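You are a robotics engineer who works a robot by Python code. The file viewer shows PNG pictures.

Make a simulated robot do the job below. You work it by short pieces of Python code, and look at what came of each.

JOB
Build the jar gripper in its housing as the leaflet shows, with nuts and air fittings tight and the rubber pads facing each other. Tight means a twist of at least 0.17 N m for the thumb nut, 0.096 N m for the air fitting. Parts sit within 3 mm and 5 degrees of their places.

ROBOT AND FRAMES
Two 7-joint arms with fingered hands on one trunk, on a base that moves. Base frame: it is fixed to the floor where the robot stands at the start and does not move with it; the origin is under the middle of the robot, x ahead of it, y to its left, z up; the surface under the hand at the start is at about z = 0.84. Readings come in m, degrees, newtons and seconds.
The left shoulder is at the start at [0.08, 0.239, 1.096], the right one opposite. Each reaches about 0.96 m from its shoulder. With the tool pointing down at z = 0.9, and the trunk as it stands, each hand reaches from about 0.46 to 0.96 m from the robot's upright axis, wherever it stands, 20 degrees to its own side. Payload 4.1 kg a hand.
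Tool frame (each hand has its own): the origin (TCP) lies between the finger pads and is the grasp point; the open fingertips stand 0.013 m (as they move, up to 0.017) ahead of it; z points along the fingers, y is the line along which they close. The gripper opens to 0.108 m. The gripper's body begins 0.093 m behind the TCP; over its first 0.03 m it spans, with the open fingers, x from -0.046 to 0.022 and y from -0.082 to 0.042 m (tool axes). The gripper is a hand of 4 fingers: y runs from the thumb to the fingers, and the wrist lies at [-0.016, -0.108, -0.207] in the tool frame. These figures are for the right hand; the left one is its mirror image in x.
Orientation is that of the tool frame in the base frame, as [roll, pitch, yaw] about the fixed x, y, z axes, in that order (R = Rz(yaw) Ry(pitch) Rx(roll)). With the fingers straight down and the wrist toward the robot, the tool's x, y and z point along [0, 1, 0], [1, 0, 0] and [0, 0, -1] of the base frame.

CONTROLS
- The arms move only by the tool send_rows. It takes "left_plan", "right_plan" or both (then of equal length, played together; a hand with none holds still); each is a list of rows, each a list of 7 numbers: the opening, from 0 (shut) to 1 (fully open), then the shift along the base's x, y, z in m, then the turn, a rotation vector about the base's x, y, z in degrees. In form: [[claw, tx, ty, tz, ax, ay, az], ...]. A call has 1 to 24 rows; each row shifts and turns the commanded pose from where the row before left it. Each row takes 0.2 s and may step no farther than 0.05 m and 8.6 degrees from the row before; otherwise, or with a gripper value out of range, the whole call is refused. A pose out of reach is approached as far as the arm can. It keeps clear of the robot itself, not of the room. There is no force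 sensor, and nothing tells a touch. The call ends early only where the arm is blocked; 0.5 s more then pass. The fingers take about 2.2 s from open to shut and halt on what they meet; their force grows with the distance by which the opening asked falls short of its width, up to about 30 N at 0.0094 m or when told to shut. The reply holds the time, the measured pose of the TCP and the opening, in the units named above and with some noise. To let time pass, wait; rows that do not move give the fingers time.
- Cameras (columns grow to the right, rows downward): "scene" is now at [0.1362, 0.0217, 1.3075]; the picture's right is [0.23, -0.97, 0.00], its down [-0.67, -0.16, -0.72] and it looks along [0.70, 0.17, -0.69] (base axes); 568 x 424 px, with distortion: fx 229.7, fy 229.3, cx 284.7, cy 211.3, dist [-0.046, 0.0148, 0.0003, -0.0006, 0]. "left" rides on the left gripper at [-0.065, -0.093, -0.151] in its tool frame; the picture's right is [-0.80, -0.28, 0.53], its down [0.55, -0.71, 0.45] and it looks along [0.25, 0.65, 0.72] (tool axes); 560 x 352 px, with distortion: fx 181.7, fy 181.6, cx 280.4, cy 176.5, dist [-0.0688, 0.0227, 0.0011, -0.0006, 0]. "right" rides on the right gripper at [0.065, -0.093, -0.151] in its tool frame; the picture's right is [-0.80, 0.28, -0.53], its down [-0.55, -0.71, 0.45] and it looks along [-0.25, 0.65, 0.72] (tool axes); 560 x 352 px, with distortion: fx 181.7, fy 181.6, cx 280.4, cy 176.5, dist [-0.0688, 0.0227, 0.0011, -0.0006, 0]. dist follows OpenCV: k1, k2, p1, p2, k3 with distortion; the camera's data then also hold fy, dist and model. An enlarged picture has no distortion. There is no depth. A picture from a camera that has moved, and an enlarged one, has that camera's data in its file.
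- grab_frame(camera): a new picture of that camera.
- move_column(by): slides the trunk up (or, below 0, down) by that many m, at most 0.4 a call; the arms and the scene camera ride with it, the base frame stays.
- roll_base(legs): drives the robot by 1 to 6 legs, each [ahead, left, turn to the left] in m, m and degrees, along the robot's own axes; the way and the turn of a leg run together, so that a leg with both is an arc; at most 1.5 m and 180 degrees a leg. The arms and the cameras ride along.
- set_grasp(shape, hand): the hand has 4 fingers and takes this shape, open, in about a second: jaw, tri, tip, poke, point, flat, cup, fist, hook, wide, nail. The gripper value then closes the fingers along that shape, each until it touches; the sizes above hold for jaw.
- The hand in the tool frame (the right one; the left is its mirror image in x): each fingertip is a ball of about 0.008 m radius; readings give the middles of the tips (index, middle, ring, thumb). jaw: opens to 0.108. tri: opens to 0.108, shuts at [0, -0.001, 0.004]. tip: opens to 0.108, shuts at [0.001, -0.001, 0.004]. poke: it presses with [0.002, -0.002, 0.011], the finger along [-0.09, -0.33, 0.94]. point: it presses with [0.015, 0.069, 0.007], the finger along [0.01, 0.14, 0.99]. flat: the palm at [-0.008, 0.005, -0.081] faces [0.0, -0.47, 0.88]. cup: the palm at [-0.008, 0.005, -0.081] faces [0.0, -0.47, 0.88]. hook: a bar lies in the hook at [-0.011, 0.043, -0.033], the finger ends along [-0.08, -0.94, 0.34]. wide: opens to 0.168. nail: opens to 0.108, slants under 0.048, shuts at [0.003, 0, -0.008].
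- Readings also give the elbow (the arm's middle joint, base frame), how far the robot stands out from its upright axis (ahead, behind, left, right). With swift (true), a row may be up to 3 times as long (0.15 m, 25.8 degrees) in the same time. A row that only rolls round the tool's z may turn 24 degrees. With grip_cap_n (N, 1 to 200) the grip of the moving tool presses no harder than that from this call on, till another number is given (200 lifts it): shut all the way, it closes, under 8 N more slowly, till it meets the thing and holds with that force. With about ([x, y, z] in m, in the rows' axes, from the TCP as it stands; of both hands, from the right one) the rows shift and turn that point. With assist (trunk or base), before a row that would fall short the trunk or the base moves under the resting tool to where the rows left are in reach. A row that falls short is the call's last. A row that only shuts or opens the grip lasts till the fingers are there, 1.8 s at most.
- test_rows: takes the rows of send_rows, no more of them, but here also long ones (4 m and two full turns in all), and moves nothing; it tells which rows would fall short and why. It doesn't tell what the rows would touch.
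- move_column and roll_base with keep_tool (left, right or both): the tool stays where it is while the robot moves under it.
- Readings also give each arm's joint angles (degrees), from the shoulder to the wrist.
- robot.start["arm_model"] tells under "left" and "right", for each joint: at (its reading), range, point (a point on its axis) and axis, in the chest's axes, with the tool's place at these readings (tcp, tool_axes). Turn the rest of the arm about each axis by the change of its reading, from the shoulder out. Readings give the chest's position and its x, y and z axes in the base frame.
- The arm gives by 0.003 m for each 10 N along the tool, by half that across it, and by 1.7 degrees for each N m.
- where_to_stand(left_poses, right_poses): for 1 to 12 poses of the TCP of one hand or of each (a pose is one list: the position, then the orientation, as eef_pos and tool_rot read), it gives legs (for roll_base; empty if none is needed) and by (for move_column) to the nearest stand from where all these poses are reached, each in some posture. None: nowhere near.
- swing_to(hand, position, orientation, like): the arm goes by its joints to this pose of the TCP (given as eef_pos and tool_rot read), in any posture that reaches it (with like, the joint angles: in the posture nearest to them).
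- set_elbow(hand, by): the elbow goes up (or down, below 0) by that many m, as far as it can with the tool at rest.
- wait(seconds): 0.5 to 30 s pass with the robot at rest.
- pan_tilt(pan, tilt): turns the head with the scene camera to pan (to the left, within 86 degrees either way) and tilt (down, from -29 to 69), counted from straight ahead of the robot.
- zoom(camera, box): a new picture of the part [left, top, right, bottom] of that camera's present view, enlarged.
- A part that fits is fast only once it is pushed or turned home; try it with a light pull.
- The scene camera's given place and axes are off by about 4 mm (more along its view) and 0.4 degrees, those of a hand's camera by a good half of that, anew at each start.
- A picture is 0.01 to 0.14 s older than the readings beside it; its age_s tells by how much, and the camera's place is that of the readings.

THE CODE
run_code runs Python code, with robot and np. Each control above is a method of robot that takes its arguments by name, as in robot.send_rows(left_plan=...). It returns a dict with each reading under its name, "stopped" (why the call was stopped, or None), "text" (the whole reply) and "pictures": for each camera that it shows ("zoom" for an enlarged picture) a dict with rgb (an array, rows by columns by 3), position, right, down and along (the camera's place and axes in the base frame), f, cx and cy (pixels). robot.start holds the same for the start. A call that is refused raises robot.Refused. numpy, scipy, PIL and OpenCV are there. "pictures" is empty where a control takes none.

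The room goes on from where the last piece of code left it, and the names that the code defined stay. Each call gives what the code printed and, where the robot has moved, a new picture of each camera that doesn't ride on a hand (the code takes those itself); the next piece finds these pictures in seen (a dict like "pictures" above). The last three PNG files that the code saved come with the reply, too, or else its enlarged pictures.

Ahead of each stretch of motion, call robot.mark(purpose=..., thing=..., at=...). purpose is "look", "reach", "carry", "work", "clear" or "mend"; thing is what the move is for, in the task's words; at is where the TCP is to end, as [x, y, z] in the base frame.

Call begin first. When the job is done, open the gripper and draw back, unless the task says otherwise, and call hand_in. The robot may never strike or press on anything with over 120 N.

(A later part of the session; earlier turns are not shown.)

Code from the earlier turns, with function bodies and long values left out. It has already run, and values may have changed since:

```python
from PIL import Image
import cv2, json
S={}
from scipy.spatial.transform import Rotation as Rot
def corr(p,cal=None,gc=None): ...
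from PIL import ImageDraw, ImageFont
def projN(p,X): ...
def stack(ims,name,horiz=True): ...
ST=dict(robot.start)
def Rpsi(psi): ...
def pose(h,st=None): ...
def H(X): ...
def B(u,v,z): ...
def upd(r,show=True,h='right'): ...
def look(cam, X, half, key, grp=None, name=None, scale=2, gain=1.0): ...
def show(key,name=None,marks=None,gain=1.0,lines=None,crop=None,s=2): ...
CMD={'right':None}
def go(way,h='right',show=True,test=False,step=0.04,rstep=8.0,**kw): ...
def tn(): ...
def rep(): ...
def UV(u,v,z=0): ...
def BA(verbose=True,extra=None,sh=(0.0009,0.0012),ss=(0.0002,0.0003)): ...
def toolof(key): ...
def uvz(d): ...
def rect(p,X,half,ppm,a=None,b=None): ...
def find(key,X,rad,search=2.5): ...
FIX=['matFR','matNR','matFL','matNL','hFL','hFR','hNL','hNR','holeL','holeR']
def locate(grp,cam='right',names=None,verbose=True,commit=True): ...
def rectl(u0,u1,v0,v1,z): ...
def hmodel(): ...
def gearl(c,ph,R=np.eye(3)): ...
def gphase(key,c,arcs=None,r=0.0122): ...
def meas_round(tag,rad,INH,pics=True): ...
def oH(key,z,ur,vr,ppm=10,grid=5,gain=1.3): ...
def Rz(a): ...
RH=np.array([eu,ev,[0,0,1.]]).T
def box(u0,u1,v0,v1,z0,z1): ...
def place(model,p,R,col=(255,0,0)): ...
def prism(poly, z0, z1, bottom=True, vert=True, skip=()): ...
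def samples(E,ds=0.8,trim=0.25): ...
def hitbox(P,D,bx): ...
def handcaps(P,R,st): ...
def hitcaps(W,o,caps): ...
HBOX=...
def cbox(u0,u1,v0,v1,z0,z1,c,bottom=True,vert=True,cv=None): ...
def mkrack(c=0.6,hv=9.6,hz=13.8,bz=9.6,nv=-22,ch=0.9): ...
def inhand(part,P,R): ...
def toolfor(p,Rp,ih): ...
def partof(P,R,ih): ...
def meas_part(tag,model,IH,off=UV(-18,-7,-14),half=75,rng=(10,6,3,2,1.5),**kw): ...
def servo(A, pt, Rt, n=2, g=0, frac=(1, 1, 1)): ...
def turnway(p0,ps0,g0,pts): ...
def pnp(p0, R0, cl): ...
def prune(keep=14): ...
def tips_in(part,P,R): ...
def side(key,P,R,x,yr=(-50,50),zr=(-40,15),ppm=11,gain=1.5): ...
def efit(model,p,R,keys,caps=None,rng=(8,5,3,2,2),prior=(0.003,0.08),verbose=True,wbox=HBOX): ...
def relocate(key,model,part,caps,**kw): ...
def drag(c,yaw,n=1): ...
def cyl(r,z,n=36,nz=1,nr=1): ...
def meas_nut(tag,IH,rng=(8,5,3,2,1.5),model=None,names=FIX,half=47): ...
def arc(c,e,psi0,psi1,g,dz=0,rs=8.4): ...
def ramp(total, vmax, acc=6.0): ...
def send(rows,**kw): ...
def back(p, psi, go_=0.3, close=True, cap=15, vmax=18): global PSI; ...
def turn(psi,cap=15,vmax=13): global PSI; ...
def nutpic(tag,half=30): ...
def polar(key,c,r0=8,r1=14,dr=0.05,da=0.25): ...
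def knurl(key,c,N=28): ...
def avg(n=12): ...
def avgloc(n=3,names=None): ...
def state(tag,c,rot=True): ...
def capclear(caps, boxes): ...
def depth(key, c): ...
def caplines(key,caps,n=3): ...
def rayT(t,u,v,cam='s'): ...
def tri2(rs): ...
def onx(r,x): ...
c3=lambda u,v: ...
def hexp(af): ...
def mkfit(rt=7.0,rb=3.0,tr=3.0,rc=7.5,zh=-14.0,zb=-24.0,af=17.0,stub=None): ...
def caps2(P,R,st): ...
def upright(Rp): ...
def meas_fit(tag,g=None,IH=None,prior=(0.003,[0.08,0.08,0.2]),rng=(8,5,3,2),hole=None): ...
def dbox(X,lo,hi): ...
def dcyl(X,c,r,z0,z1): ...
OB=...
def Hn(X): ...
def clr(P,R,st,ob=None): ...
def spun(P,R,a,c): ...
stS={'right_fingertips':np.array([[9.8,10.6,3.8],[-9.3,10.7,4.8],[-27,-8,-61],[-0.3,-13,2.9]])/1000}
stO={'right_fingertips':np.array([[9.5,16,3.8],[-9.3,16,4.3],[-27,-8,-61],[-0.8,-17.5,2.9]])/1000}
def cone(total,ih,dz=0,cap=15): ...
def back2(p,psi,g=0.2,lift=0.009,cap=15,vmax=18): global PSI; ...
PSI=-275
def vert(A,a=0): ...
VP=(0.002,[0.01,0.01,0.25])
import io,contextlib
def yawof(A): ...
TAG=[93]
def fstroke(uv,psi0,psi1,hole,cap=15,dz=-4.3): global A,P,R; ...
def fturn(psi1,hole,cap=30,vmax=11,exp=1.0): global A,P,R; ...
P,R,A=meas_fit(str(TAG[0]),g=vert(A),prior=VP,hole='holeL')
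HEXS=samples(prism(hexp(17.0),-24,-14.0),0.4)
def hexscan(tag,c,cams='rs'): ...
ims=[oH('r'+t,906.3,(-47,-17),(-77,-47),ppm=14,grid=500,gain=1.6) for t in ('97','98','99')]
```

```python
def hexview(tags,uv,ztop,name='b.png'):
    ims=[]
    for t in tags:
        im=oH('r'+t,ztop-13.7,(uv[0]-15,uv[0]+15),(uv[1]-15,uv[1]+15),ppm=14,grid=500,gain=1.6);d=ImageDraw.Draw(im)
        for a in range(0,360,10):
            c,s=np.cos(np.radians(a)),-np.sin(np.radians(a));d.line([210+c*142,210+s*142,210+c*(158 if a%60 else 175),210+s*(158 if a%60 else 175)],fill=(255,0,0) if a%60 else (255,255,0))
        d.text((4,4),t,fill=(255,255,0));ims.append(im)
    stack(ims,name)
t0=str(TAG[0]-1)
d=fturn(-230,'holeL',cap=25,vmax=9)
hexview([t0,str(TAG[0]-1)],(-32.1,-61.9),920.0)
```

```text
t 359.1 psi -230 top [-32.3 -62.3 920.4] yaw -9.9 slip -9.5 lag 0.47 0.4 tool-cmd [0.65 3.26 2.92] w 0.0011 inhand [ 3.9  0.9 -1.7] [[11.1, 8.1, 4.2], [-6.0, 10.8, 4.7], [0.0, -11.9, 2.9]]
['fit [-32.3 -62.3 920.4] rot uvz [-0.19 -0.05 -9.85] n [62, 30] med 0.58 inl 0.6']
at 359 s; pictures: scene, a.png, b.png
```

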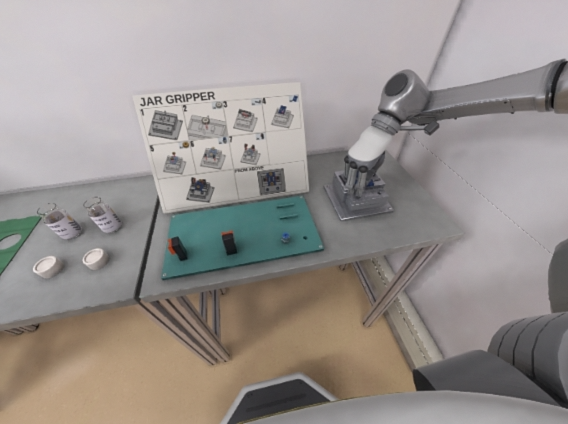

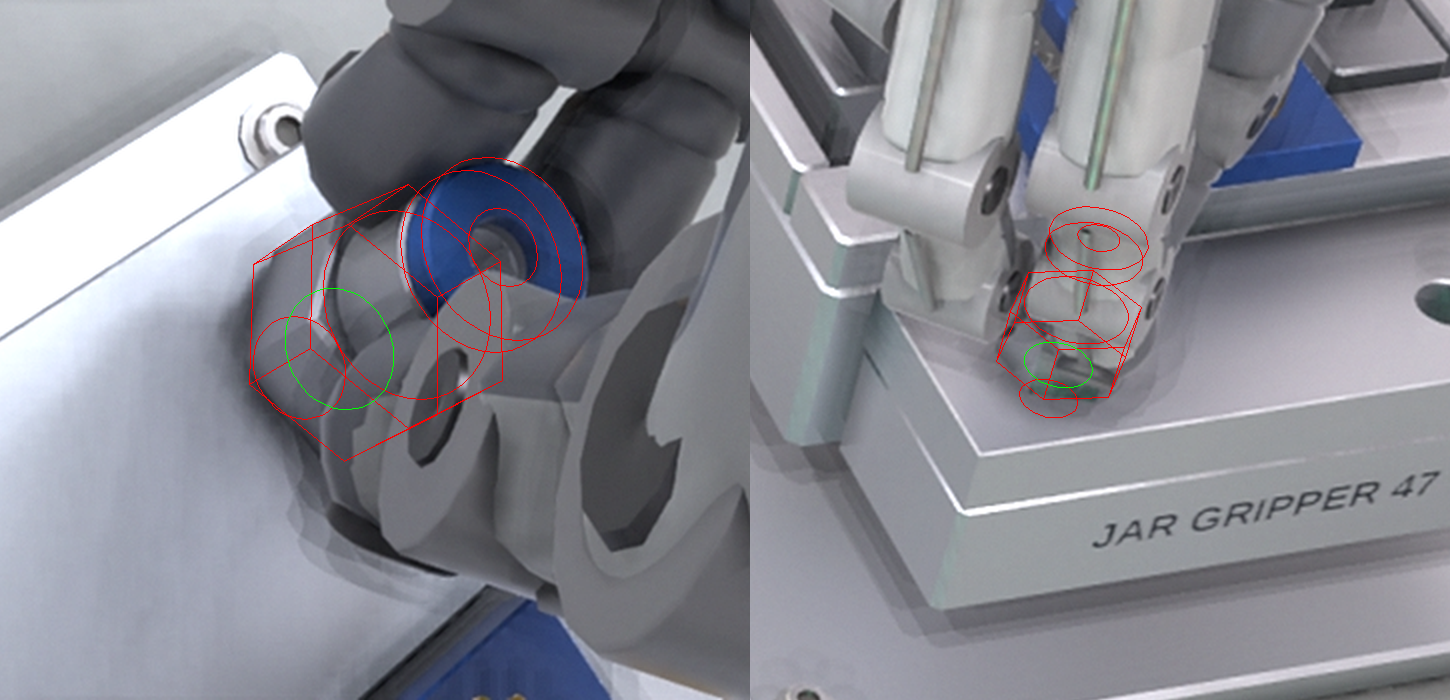

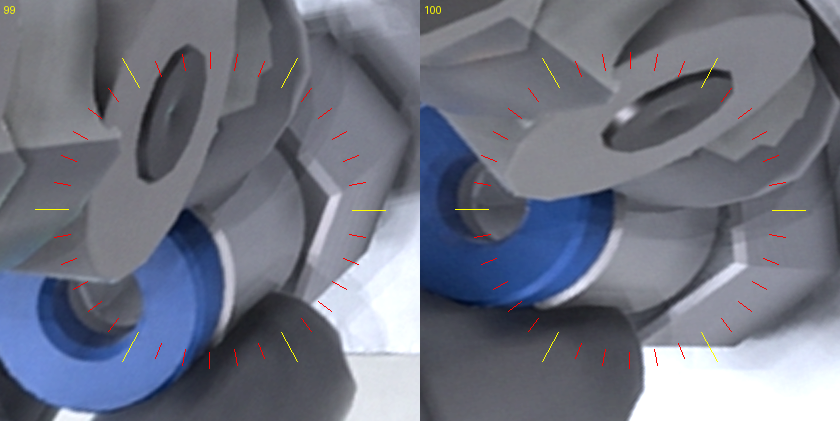

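```python
t0=str(TAG[0]-1)
d=fturn(-255,'holeL',cap=25,vmax=5,exp=0.4)
hexview([t0,str(TAG[0]-1)],(-32.1,-61.9),920.0)
```

```text
t 360.7 psi -255 top [-32.4 -62.1 920.1] yaw -22.6 slip 12.3 lag 0.58 0.5 tool-cmd [ 3.1  -1.57  3.27] w 0.0021 inhand [-1.2  1.4 -1.1] [[9.6, 5.1, 3.9], [-7.6, 11.9, 5.0], [0.0, -11.9, 2.9]]
['fit [-32.4 -62.1 920.1] rot uvz [ -0.06  -0.03 -22.58] n [34, 34] med 0.23 inl 0.65']
at 361 s; pictures: scene, a.png, b.png
```

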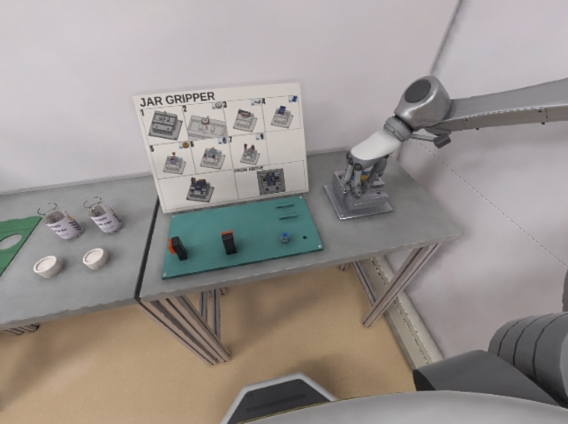

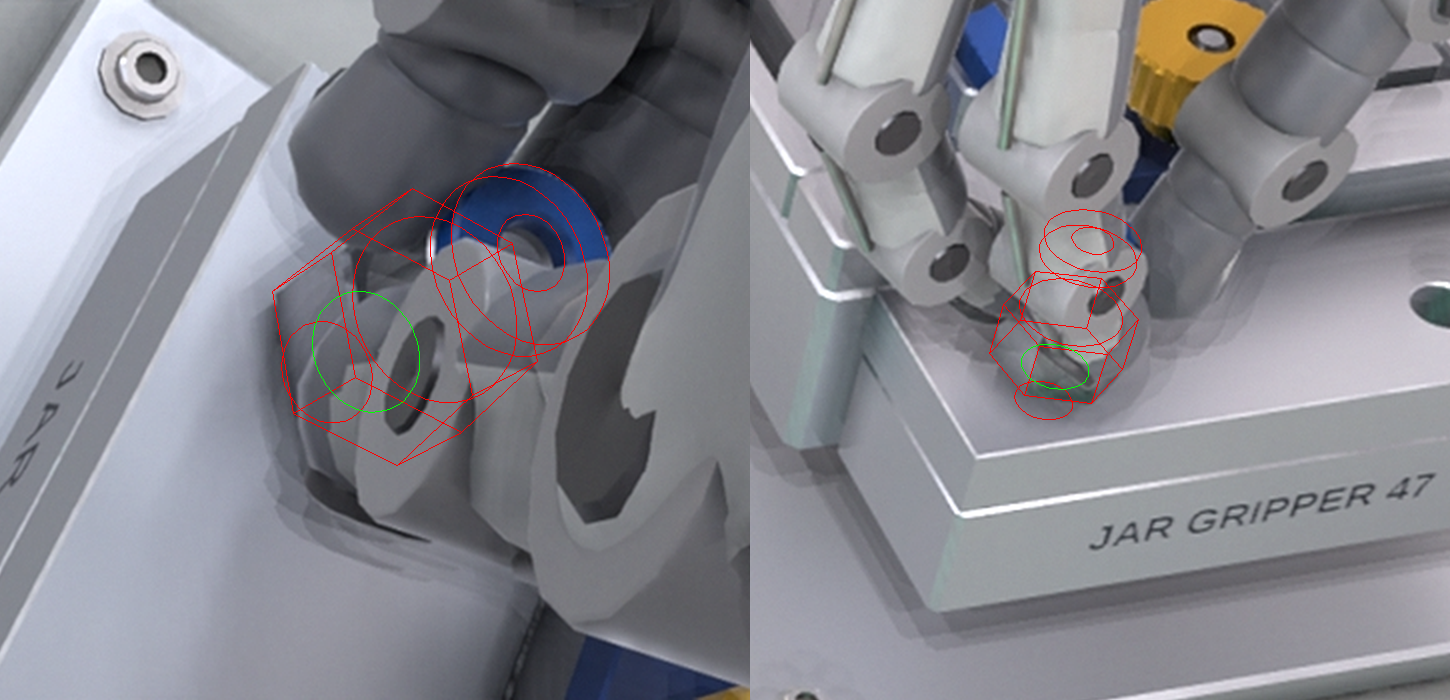

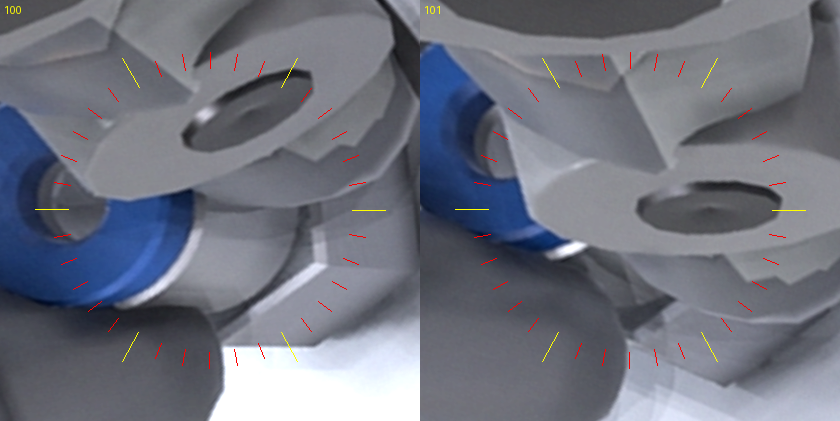

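```python
robot.mark(purpose='clear',thing='air fitting',at=list(map(float,B(-34,-61.7,945))))
r=send([[0.22,0,0,0,0,0,0]]);CMD['right']=(*CMD['right'][:2],0.22);upd(r)
P,R,A=meas_fit('102',g=vert(A),prior=VP,hole='holeL')
hexview(['100','102'],(-32.1,-61.9),920.0)
```

```text
t 362.8 stop None H [-31.9 -63.7 919. ] rot [-180.0, -0.3, -164.7] psi 105.3 w 0.025 elbow [ 223.2 -321.7 1235.8] q [100.4, 84.4, -119.0, 100.2, -30.0, 55.2, 88.6]
  tips [[9.2, 19.8, 4.3], [-9.0, 20.5, 3.9], [-27.2, -7.4, -60.2], [-0.6, -20.0, 3.0]]
r102 {'matNR': 0.6, 'matFL': 0.2, 'matNL': 0.7, 'hNL': 0.4, 'hNR': 0.9, 'holeR': 1.4} shift [ 0.3  0.5 -0.5] sd [0.2 0.2 0.1]
   tool [-31.6 -62.2 918.5] tool-cmd [ 2.37 -0.47  2.74] eef-tool [-0.24 -1.57  0.46] rot [-0.17  0.22  0.32]
fit [-32.1 -62.1 920.6] rot uvz [  0.04  -0.04 -23.2 ] n [106, 125] med 0.52 inl 0.59
  axis [-0. -0.] stub [-32.1 -62.  888.6] in hand [-0.1  0.5 -2. ]
at 363 s; pictures: scene, a.png, b.png
```

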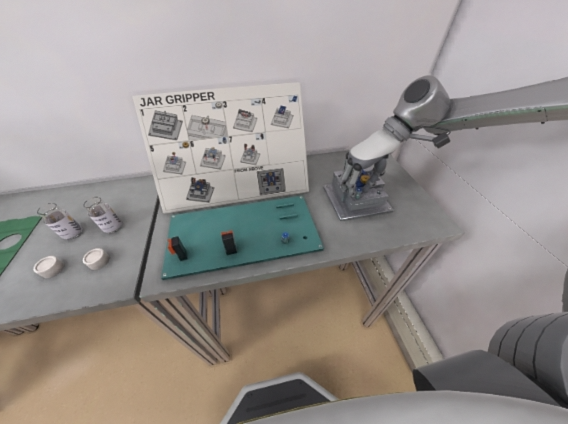

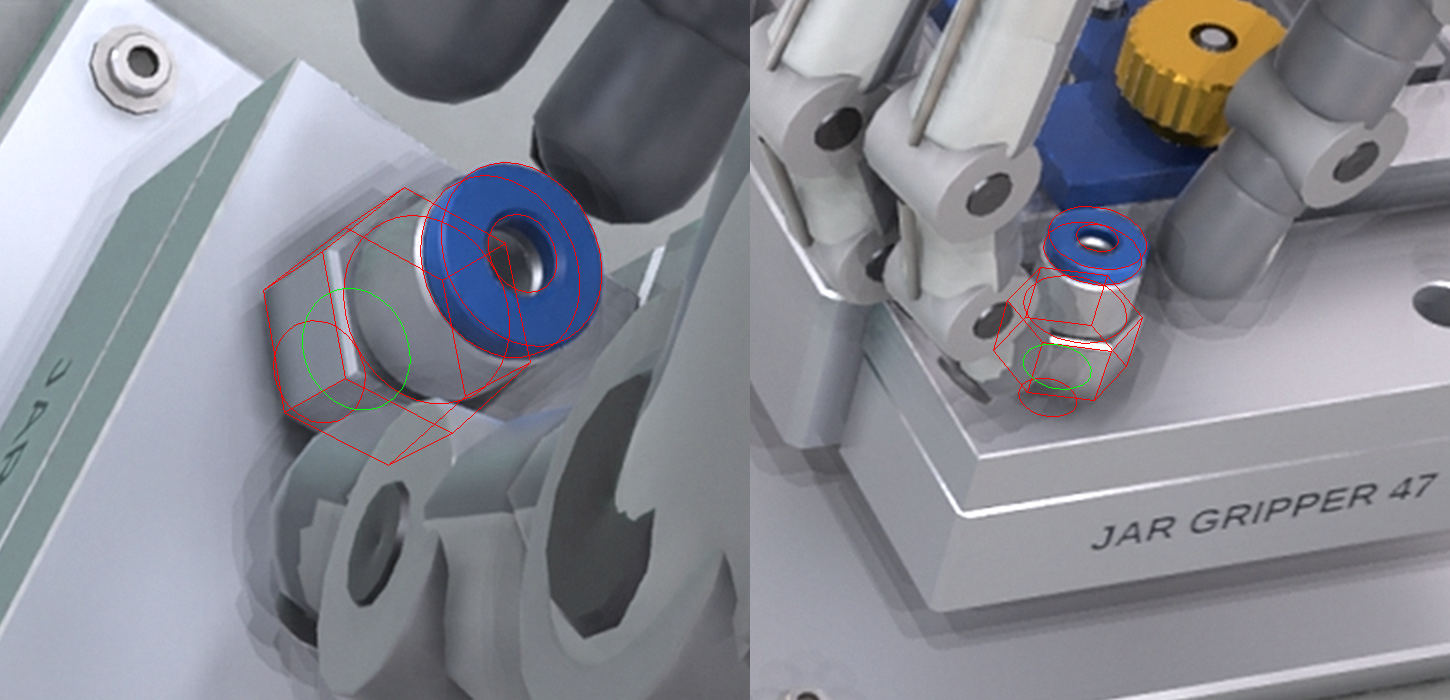

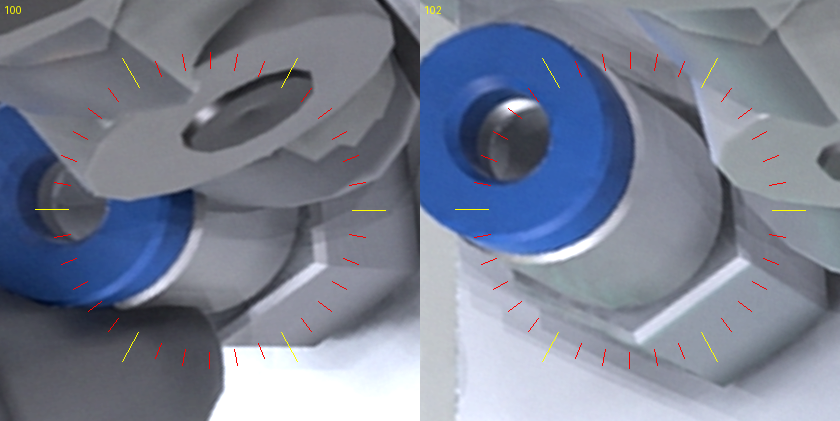

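```python
OB['fit']=lambda X:np.minimum(dcyl(X,(-32.1,-62),7.5,895,920.5),dcyl(X,(-32.1,-62),9.8,895,906.5))
for ps in list(range(10,-40,-8))+list(range(-60,-230,-20))+list(range(-230,-275,-8)):
    print(ps,[min(clr(B(31.9,-62.1,z),Rpsi(ps),s_).items(),key=lambda x:x[1]) for s_,z in ((stS,918),(stO,918),(stO,927))])
PS3=-150
way=[(B(-34,-61.7,938),Rpsi(-255),0.22),(B(-48,-70,950),Rpsi(-246),0.23),(B(-200,-120,942),Rpsi(-171),0.25),(B(-234,-127,918),Rpsi(-157),0.25),(B(-240.9,-128.9,897),Rpsi(PS3),0.25,2)]
go(way+[(B(-241,-128.8,869),Rpsi(PS3),0.25)],test=True,rstep=8.5)
```

```text
10 [('cover', -0.5), ('cover', -2.9), ('nut', 3.5)]
2 [('cover', -0.9), ('cover', -3.1), ('cover', 4.4)]
-6 [('cover', -0.6), ('cover', -2.3), ('cover', 4.7)]
-14 [('cover', 0.3), ('cover', -0.7), ('cover', 5.5)]
-22 [('cover', 1.5), ('rail', 1.3), ('cover', 6.9)]
-30 [('cover', 2.7), ('rail', 1.5), ('cover', 8.6)]
-38 [('rail', 3.5), ('rail', 1.7), ('rail', 10.3)]
-60 [('rail', 4.7), ('rail', 3.8), ('rail', 11.4)]
-80 [('nut', 7.0), ('nut', 6.0), ('nut', 13.0)]
-100 [('nut', 5.0), ('nut', 2.6), ('nut', 7.4)]
-120 [('cover', 3.9), ('cover', 1.2), ('cover', 4.0)]
-140 [('rail', 1.9), ('cover', -2.0), ('cover', 3.1)]
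-160 [('rail', 1.5), ('cover', -2.0), ('cover', 3.1)]
-180 [('rail', 1.3), ('rail', 0.3), ('cover', 6.8)]
-200 [('rail', 1.9), ('rail', 0.3), ('rail', 9.3)]
-220 [('rail', 4.7), ('rail', 1.9), ('rail', 9.7)]
-230 [('rail', 6.9), ('rail', 4.4), ('rail', 10.8)]
-238 [('cover', 8.4), ('rail', 7.0), ('nut', 11.0)]
-246 [('cover', 6.6), ('cover', 7.8), ('nut', 8.0)]
-254 [('nut', 3.3), ('nut', 3.8), ('nut', 4.5)]
-262 [('nut', -1.0), ('nut', -1.1), ('nut', 1.0)]
-270 [('nut', -5.1), ('nut', -5.8), ('nut', -2.0)]
17 every row is in reach
right fingertips at the last pose, as now bent (base frame): [[0.481, 0.125, 0.867], [0.472, 0.141, 0.867], [0.486, 0.17, 0.931], [0.511, 0.154, 0.868]]
at 363 s; pictures: scene
```

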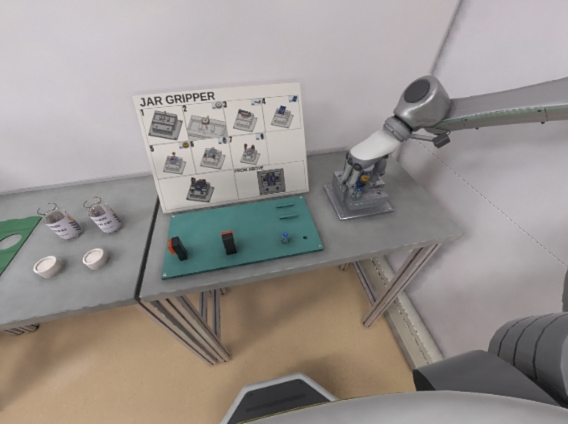

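```python
robot.mark(purpose='reach',thing='second air fitting',at=list(map(float,B(-240.1,-129.7,871))))
r=go(way,rstep=8.5);PSI=PS3
FIXN=[k for k in FIX if k!='holeL']
HBOX_=HBOX
P,R=locate('r103',names=FIXN,commit=False);c=B(-240.1,-129.7,864);look('right',c,50,'r103');look('scene',c,35,'s103');locate('s103','scene',names=FIXN,commit=False,verbose=False)
MF0,FL0=mkfit()
A=efit(MF0,B(-240.1,-129.7,873.7),RH,['r103','s103'],caps2(P,R,ST),prior=(0.002,[0.001,0.001,0.1]));print((1000*R.T@(A[0]-P)).round(1))
stack([show('r103',s=1,gain=1.3,lines=place(FL0,*A)),show('s103',s=1,gain=1.3,lines=place(FL0,*A))],'a.png')
```

```text
t 366.6 stop None H [-240.2 -128.4  899.2] rot [179.8, -0.1, -60.0] psi -150.0 w 0.0262 elbow [   1.4 -143.4 1234.6] q [104.2, 41.3, -108.3, 94.5, -44.5, 89.0, 39.2]
  tips [[9.4, 20.6, 3.5], [-8.2, 21.9, 3.7], [-27.2, -7.4, -60.2], [-0.4, -21.9, 2.6]]
  cmd [-240.9 -128.9  897. ] meas-cmd [ 0.7 -0.5  2.2]
r103 {'matFR': 0.6, 'matNR': 0.8, 'matNL': 0.9, 'hNL': 0.6} shift [ 0.1  0.7 -0.1] sd [0.2 0.2 0.1]
   tool [-240.5 -128.3  899.6] tool-cmd [0.45 0.55 2.56] eef-tool [ 0.22 -0.02 -0.36] rot [-0.25  0.12 -0.01]
fit [-240.2 -129.7  874.2] rot uvz [ 0.   -0.   -0.22] n [121, 67] med 0.48 inl 0.64
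[-0.2  1.3 25.3]
at 367 s; pictures: scene, a.png
```

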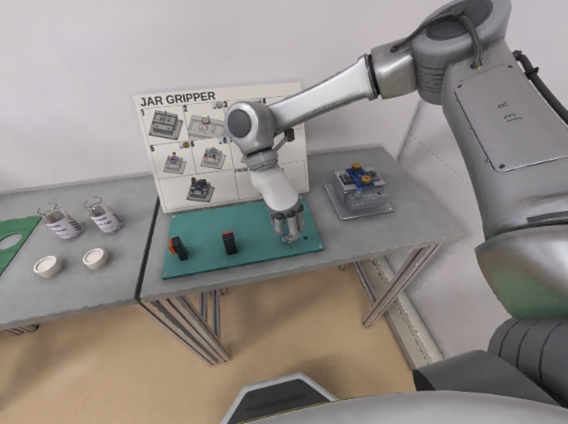

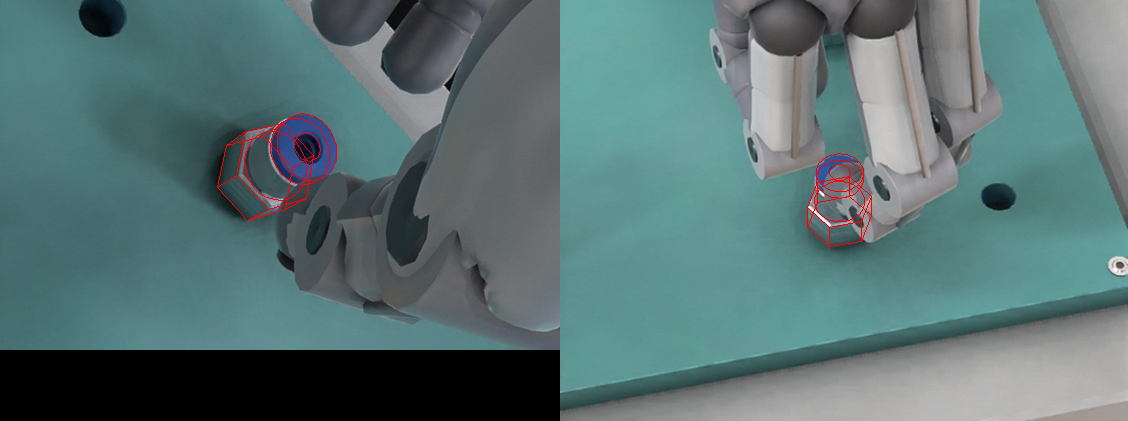

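```python
Rg=Rpsi(PS3);pu,pv=-241.4,-129.1
r=go([(B(pu,pv,877),Rg,0.24),(B(pu,pv,869.4),Rg,0.24,2)],step=0.012,show=False)
r=send([[0,0,0,0,0,0,0]],grip_cap_n=12);CMD['right']=(*CMD['right'][:2],0);upd(r)
P,R=locate('r104',names=FIXN,commit=False);IH=inhand((B(-240.1,-129.7,873.9),RH),P,R);print(1000*IH[0])
if 0.004<ST['right_grip_width']<0.012:
    robot.mark(purpose='carry',thing='second air fitting',at=list(map(float,B(31.9,-62.1,921))))
    PS4=-16
    r=go([(B(pu,pv,881),Rg,0,2),(B(pu,pv,905),Rg,0,1),(B(-225,-125,935),Rpsi(-140),0),(B(-180,-118,955),Rpsi(-120),0),(B(-10,-80,960),Rpsi(-37),0),(B(22,-65,948),Rpsi(-21),0),(B(29,-63,933),Rpsi(PS4),0,2)],rstep=8.5);PSI=PS4
    FIXN=[k for k in FIX if k not in('holeL','holeR')]
    P,R,A=meas_fit('105',IH=(IH[0]+[0.0005,0.001,0],IH[1]),hole='holeR',prior=(0.003,[0.12,0.12,0.2]))
```

```text
t 369.1 stop None H [-239.8 -129.8  872.3] rot [179.8, -0.1, -60.1] psi -150.1 w 0.0075 elbow [   3.1 -137.1 1215.7] q [101.9, 40.0, -109.0, 94.2, -46.2, 86.9, 39.3]
  tips [[10.4, 9.5, 5.2], [-8.9, 12.0, 4.1], [-27.2, -7.4, -60.2], [0.4, -15.6, 3.5]]
r104 {'matFR': 0.2, 'matNR': 0.3, 'hNL': 0.5} shift [ 0.2  0.8 -0.3] sd [0.2 0.2 0.1]
   tool [-241.3 -129.4  872.1] tool-cmd [ 0.07 -0.32  2.73] eef-tool [ 1.51 -0.37  0.17] rot [-0.27  0.14 -0.11]
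[ 1.0941  0.6476 -1.7641]
t 374.2 stop None H [ 31.1 -65.9 935.4] rot [180.0, 0.4, 74.3] psi -15.7 w 0.0069 elbow [ 231.8 -367.2 1264.4] q [110.1, 91.0, -109.2, 123.8, -112.4, 68.5, -92.6]
  tips [[9.4, 9.4, 3.4], [-10.5, 10.4, 4.0], [-26.8, -5.6, -70.7], [-0.1, -13.5, 3.3]]
  cmd [ 29. -63. 933.] meas-cmd [-2.4 -2.7  2.4]
r105 {'matFR': 0.2, 'hFL': 0.6, 'hNL': 0.4, 'hNR': 0.8} shift [ 0.1  0.9 -1.6] sd [0.2 0.3 0.2]
   tool [ 31.5 -65.6 935.3] tool-cmd [ 2.55 -2.59  2.28] eef-tool [-0.45 -0.31  0.12] rot [-0.25  0.18  0.27]
fit [ 31.4 -63.9 937.3] rot uvz [ -3.48   1.87 129.54] n [76, 68] med 0.26 inl 0.69
  axis [1.9 3.5] stub [ 30.4 -65.9 905.4] in hand [ 0.9  1.4 -2. ]
at 374 s; pictures: scene, a.png
```

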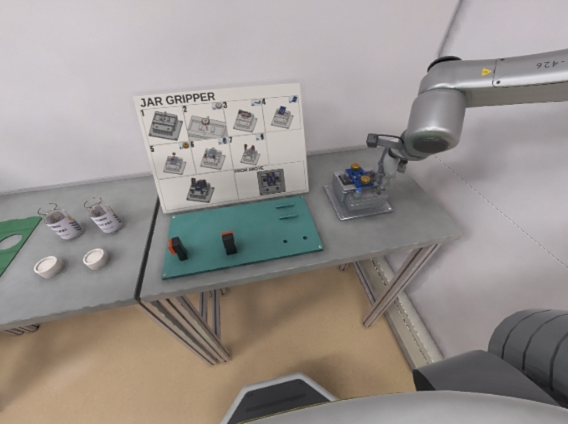

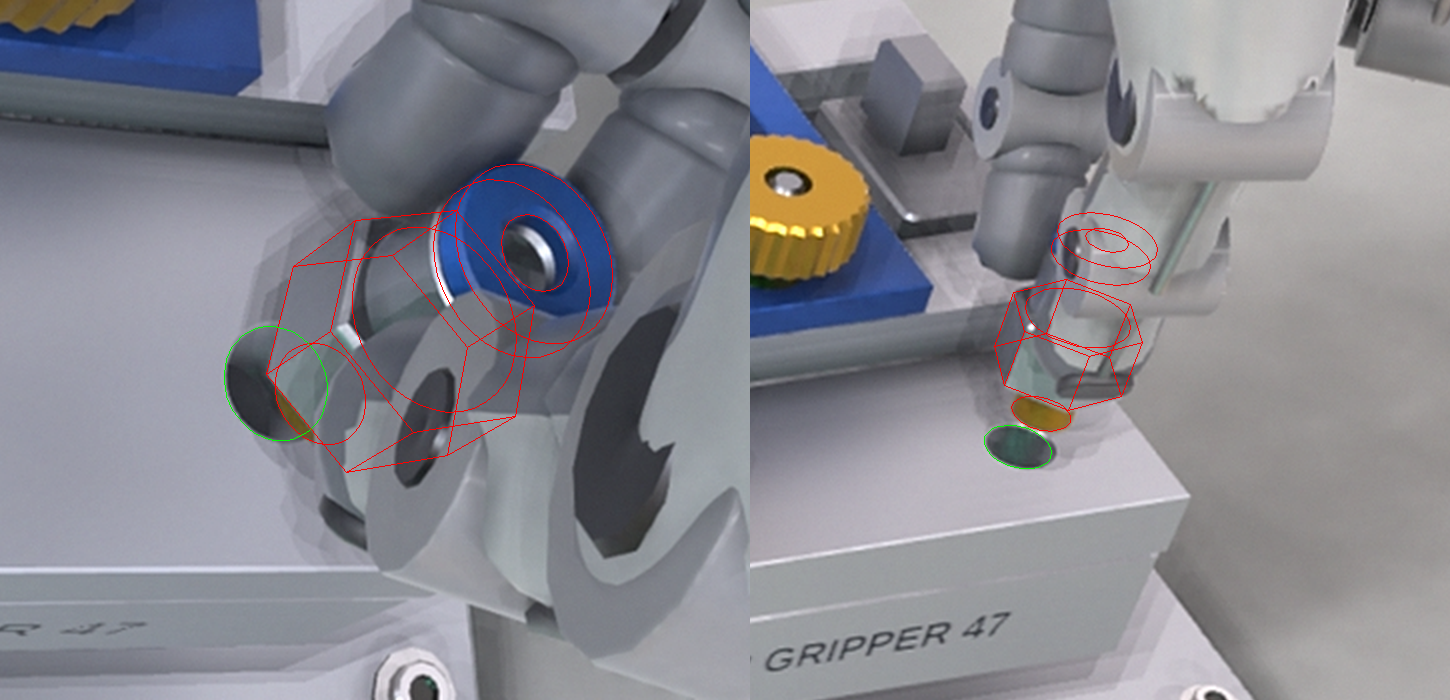

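```python
IH=inhand(A,P,R)
r=servo(A,B(31.9,-62.1,929.3),upright(A[1]),n=3)
P,R,A=meas_fit('106',IH=IH,hole='holeR')
```

```text
t 375.3 stop None H [ 30.9 -61.3 926.3] rot [176.1, 0.1, 74.2] psi -15.8 w 0.0079 elbow [ 229.6 -361.3 1261.8] q [108.9, 90.3, -109.1, 126.6, -118.8, 69.1, -87.0]
  tips [[9.4, 9.4, 3.4], [-9.9, 9.3, 3.6], [-26.8, -5.6, -70.7], [-0.1, -13.5, 3.3]]
  cmd [ 29.6 -60.9 925. ] meas-cmd [-0.1 -1.3  1.3]
r106 {'matFR': 0.2, 'hFL': 1.2, 'hNL': 0.2, 'hNR': 0.7} shift [ 0.7  0.6 -0. ] sd [0.2 0.2 0.2]
   tool [ 31.6 -62.6 926.7] tool-cmd [ 1.97 -1.68  1.67] eef-tool [-0.73  1.27 -0.36] rot [0.05 0.04 0.18]
fit [ 31.4 -61.2 928.7] rot uvz [ -0.18   0.7  129.38] n [75, 57] med 0.23 inl 0.7
  axis [0.7 0.2] stub [ 31.  -61.3 896.8] in hand [ 0.8  1.3 -2. ]
at 375 s; pictures: scene, a.png
```

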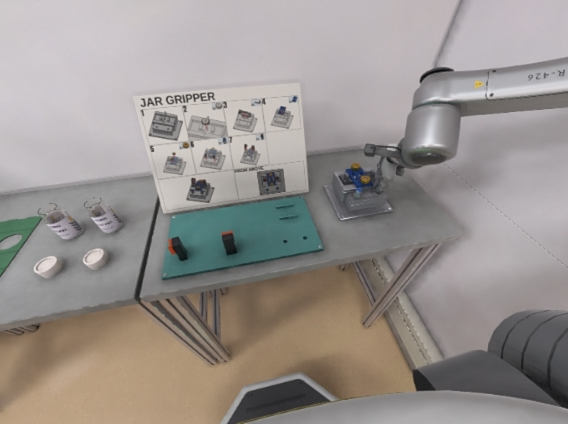

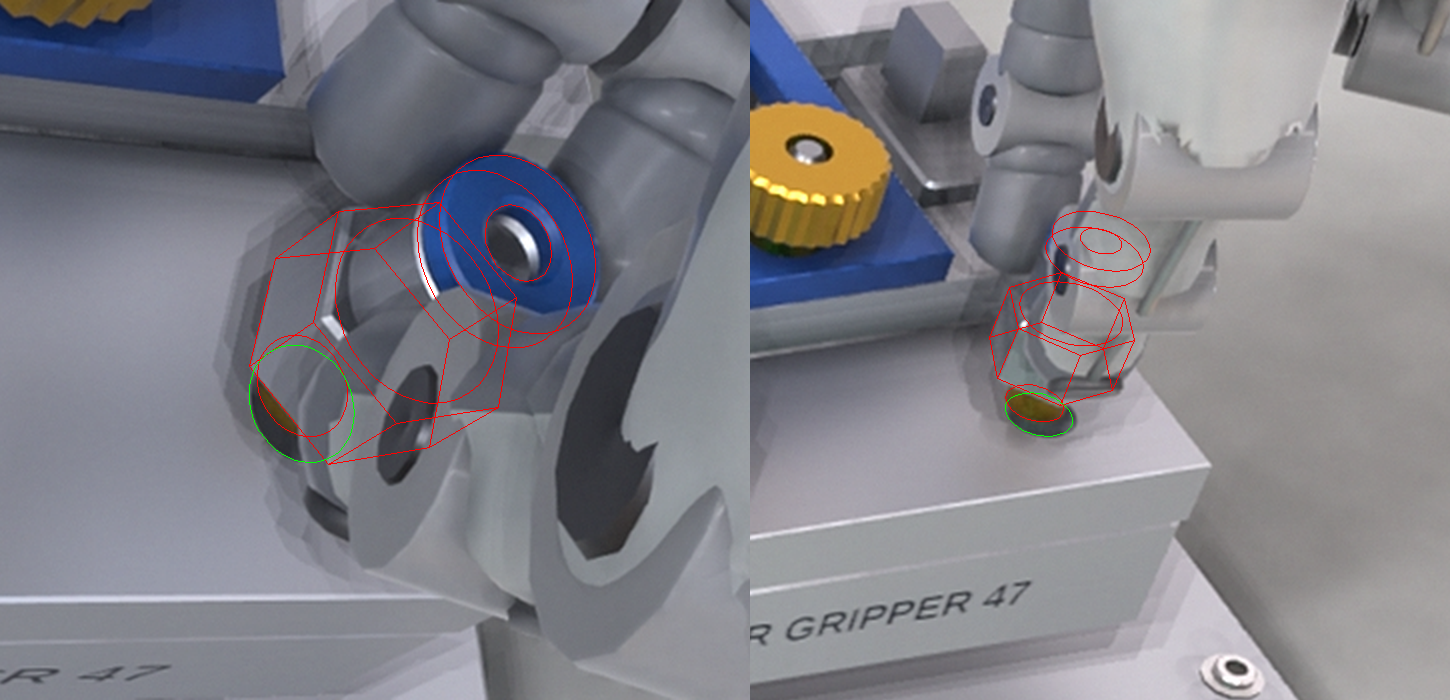

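```python
IH=inhand(A,P,R)
p,Rc,_=CMD['right']
r=go([(p+UV(0.9,-0.9,-0.5),Rc,0,1),(p+UV(0.9,-0.9,-6.7),Rc,0,4)])
P,R,A=meas_fit('107',IH=IH,hole='holeR')
c0=B(31.9,-62.1,0)
print([(-16+a,min(clr(*spun(P,R,a,c0),ST).values())) for a in range(0,-250,-12)])
```

```text
t 376.8 stop None H [ 32.7 -63.6 922.1] rot [176.1, 0.1, 74.1] psi -15.9 w 0.0071 elbow [ 232.2 -361.2 1259.8] q [108.1, 90.2, -109.2, 126.8, -119.6, 68.8, -86.3]
  tips [[10.3, 8.8, 3.0], [-8.2, 8.9, 3.6], [-26.8, -5.6, -70.7], [-0.1, -13.5, 3.3]]
  cmd [ 30.5 -61.8 918.3] meas-cmd [-1.3 -2.5  3.8]
r107 {'matFR': 0.4, 'hFL': 0.5, 'hNL': 0.6, 'hNR': 0.6} shift [ 0.7  1.3 -0.2] sd [0.2 0.2 0.2]
   tool [ 32.5 -63.3 921.7] tool-cmd [ 1.95 -1.45  3.4 ] eef-tool [ 0.26 -0.31  0.41] rot [0.05 0.05 0.11]
fit [ 32.2 -61.9 923.4] rot uvz [  0.11  -0.19 129.37] n [63, 47] med 0.3 inl 0.69
  axis [-0.2 -0.1] stub [ 32.3 -61.8 891.4] in hand [ 0.9  1.2 -1.6]
[(-16, 5.0), (-28, 5.6), (-40, 6.8), (-52, 8.6), (-64, 9.6), (-76, 9.0), (-88, 6.4), (-100, 5.2), (-112, 5.3), (-124, 3.4), (-136, 1.7), (-148, 2.0), (-160, 1.5), (-172, 1.9), (-184, 2.6), (-196, 2.8), (-208, 3.4), (-220, 4.8), (-232, 7.1), (-244, 8.3), (-256, 3.0)]
at 377 s; pictures: scene, a.png
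```

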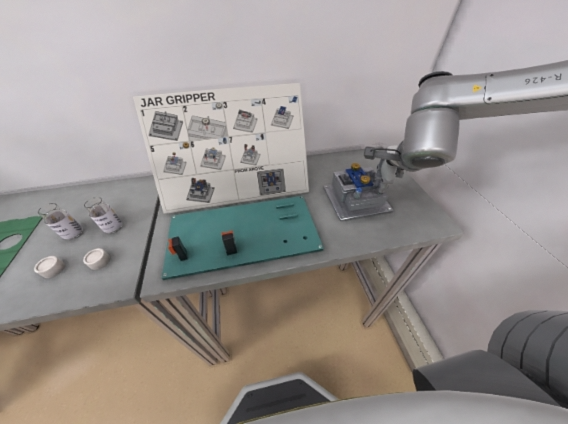

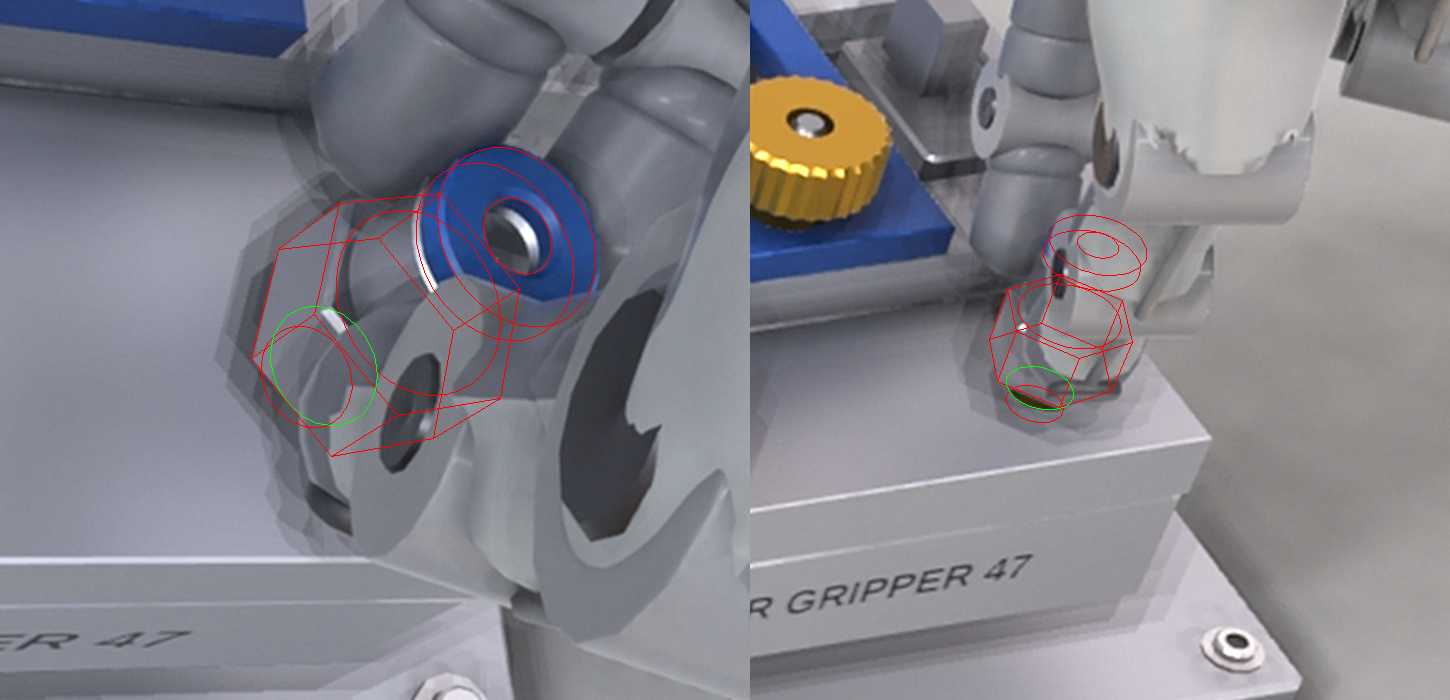

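```python
robot.mark(purpose='work',thing='second air fitting',at=list(map(float,B(31.9,-62.1,918))))
IH=inhand(A,P,R)
r=cone(-226,np.array([0.0008,0.0013,-0.002]),-0.0004);PSI=-242
P,R,A=meas_fit('108',IH=IH,hole='holeR')
p,Rc,_=CMD['right']
r=go([(p+[0,0,0.0035],Rc,0,2)])
P,R,A=meas_fit('109',g=A,hole='holeR')
```

```text
t 383.4 stop None H [ 32.8 -61.8 919.8] rot [175.9, 0.1, -152.1] psi 117.9 w 0.0081 elbow [ 229.8 -322.7 1217.9] q [95.0, 84.9, -116.5, 88.4, -25.7, 72.5, 69.1]
  tips [[10.0, 10.2, 2.7], [-7.8, 10.8, 3.5], [-26.8, -5.6, -70.7], [0.1, -12.1, 2.2]]
  cmd [ 31.3 -59.3 917.9] meas-cmd [-2.  -2.   1.9]
r108 {'matNR': 0.6, 'matNL': 0.3, 'hFR': 0.4, 'hNR': 0.7} shift [-0.1 -0.2 -0.7] sd [0.3 0.2 0.2]
   tool [ 33.  -59.9 920.5] tool-cmd [ 1.7  -0.6   2.61] eef-tool [-0.14 -1.83 -0.7 ] rot [ 0.13  0.1  -0.08]
fit [ 31.8 -61.7 923. ] rot uvz [ -0.72  -0.82 -92.34] n [73, 49] med 0.29 inl 0.72
  axis [-0.8  0.7] stub [ 32.3 -62.1 891. ] in hand [ 1.4  1.7 -2.4]
t 384.3 stop None H [ 33.4 -59.6 921.6] rot [175.9, 0.1, -152.1] psi 117.9 w 0.0072 elbow [ 231.2 -326.8 1218.3] q [95.1, 85.0, -116.4, 88.4, -25.8, 72.6, 69.2]
  tips [[10.1, 9.4, 3.4], [-7.8, 10.8, 3.5], [-26.8, -5.6, -70.7], [0.7, -12.4, 3.2]]
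  cmd [ 31.3 -59.3 921.4] meas-cmd [ 0.2 -2.1  0.2]
r109 {'matNR': 0.5, 'hFR': 0.4, 'hNR': 0.4} shift [-0.4 -1.2  0.4] sd [0.2 0.3 0.2]
   tool [ 33.5 -59.9 921.1] tool-cmd [ 2.26 -0.6  -0.25] eef-tool [-0.14  0.3   0.46] rot [ 0.07  0.06 -0.1 ]
fit [ 31.7 -61.7 923. ] rot uvz [ -0.87  -1.08 -92.91] n [70, 48] med 0.26 inl 0.81
  axis [-1.1  0.9] stub [ 32.3 -62.2 891. ] in hand [ 1.2  2.4 -1.7]
at 384 s; pictures: scene, a.png
```

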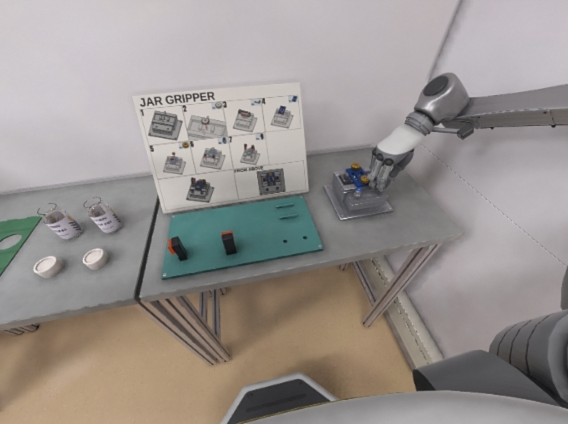

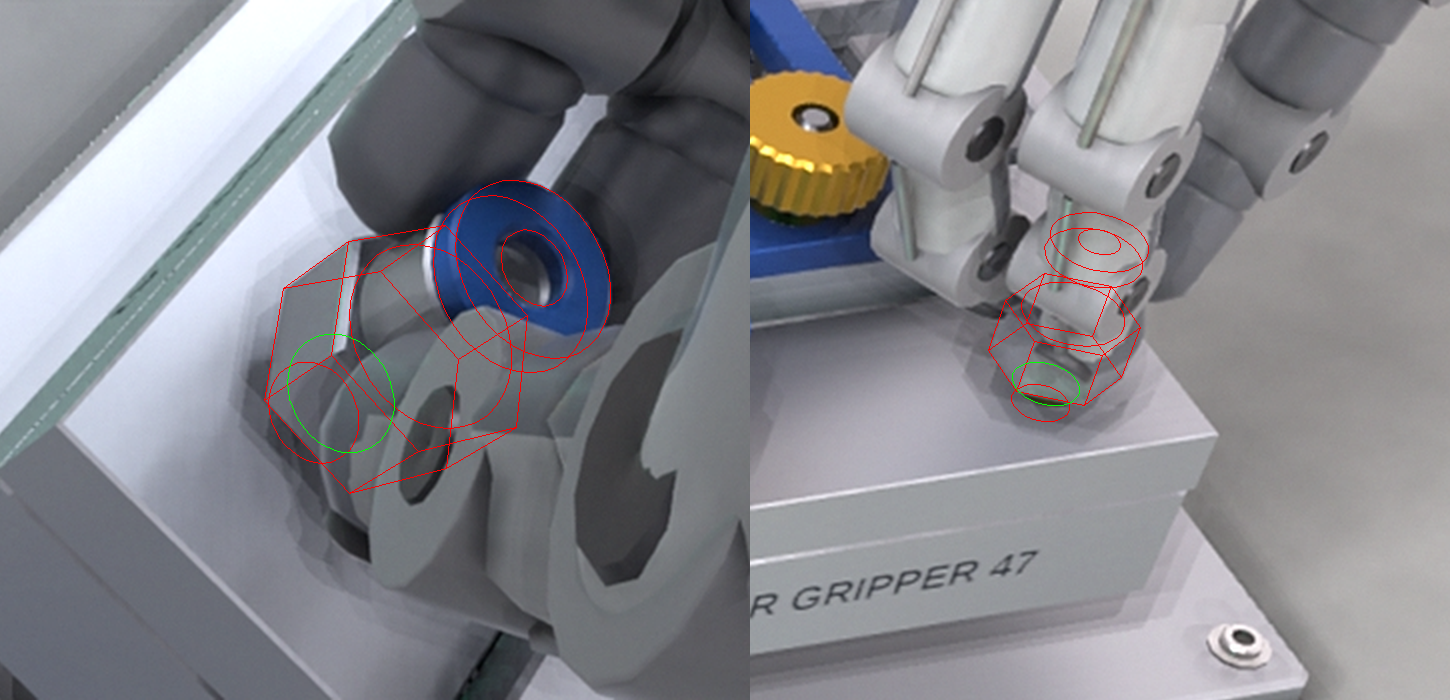

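```python
TAG[0]=110
for i in range(3):
    z0=A[0][2];fstroke((30.0,-61.0),-19,-246,'holeR',dz=-4.4)
    if A[0][2]>z0-0.0001 or H(ST['right_elbow'])[0]>262:break
```

```text
t 394.8 top [ 31.9 -61.9 922.5] slip 1.7 lag -0.06 tool-cmd [ 2.66 -0.3   2.35] w 0.0031 0.004 elbow 231.3 inhand [ 0.5  0.9 -1.6]
t 405.5 top [ 31.6 -62.  921.7] slip -2.6 lag -0.33 tool-cmd [ 2.8  -1.76  1.71] w 0.0064 0.0066 elbow 235.0 inhand [-1.   1.1 -1.9]
t 415.9 top [ 32.  -61.9 921.5] slip -0.2 lag 0.06 tool-cmd [2.32 0.93 2.19] w 0.008 0.0073 elbow 235.1 inhand [ 1.7  0.6 -2. ]
at 416 s; pictures: scene, a.png
```

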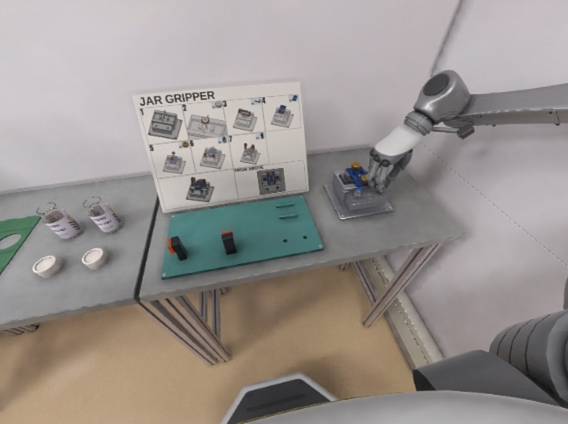

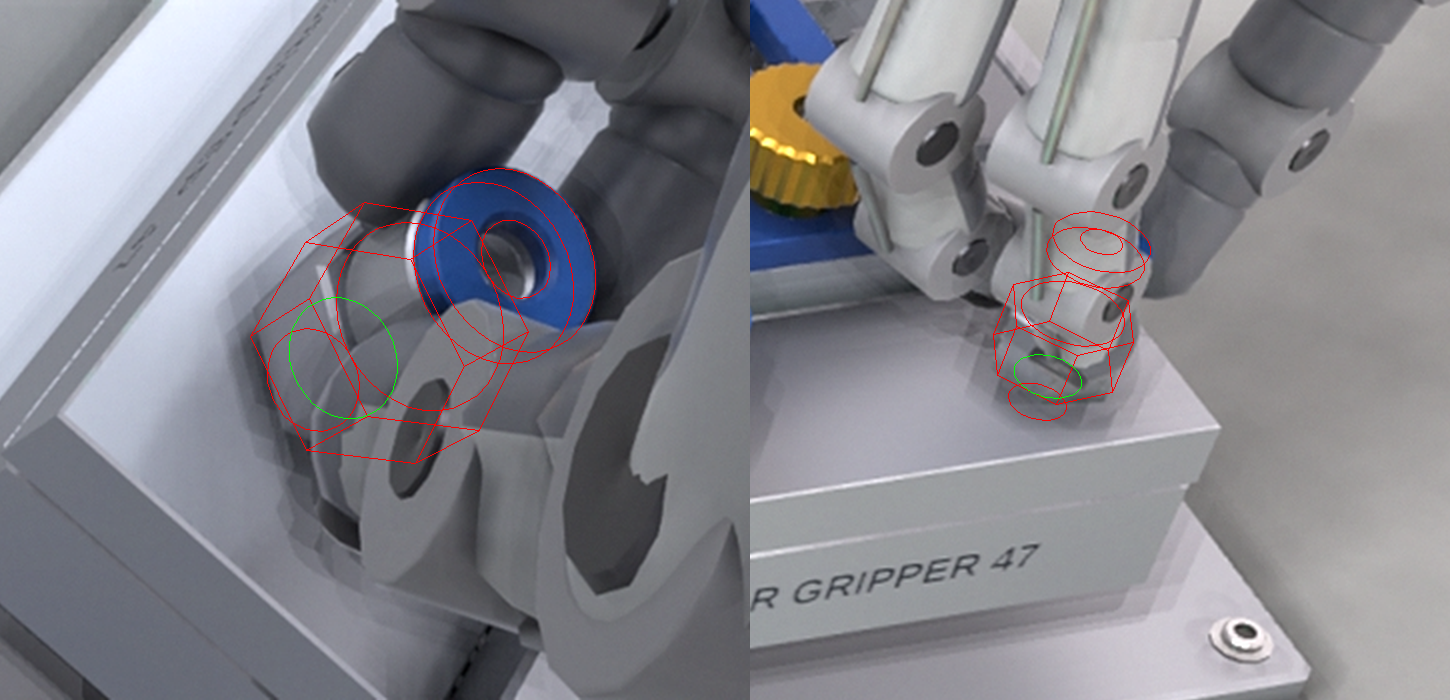

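```python
for i,z in enumerate((916.9,916.3)):
    fstroke((29.9,-61.2),-21,-246,'holeR',dz=z-A[0][2]*1000)
hexview(['112','113','114'],(31.9,-61.9),920.7)
```

```text
t 425.9 top [ 32.  -62.  920.7] slip -7.9 lag -0.05 tool-cmd [1.75 0.89 2.74] w 0.0063 0.0034 elbow 235.4 inhand [ 1.7  0.  -1.1]
t 436.2 top [ 32.  -62.1 920.4] slip 1.3 lag -0.33 tool-cmd [3.35 0.21 2.43] w 0.0048 0.0044 elbow 236.9 inhand [ 0.8  1.4 -1.6]
at 436 s; pictures: scene, a.png, b.png
```

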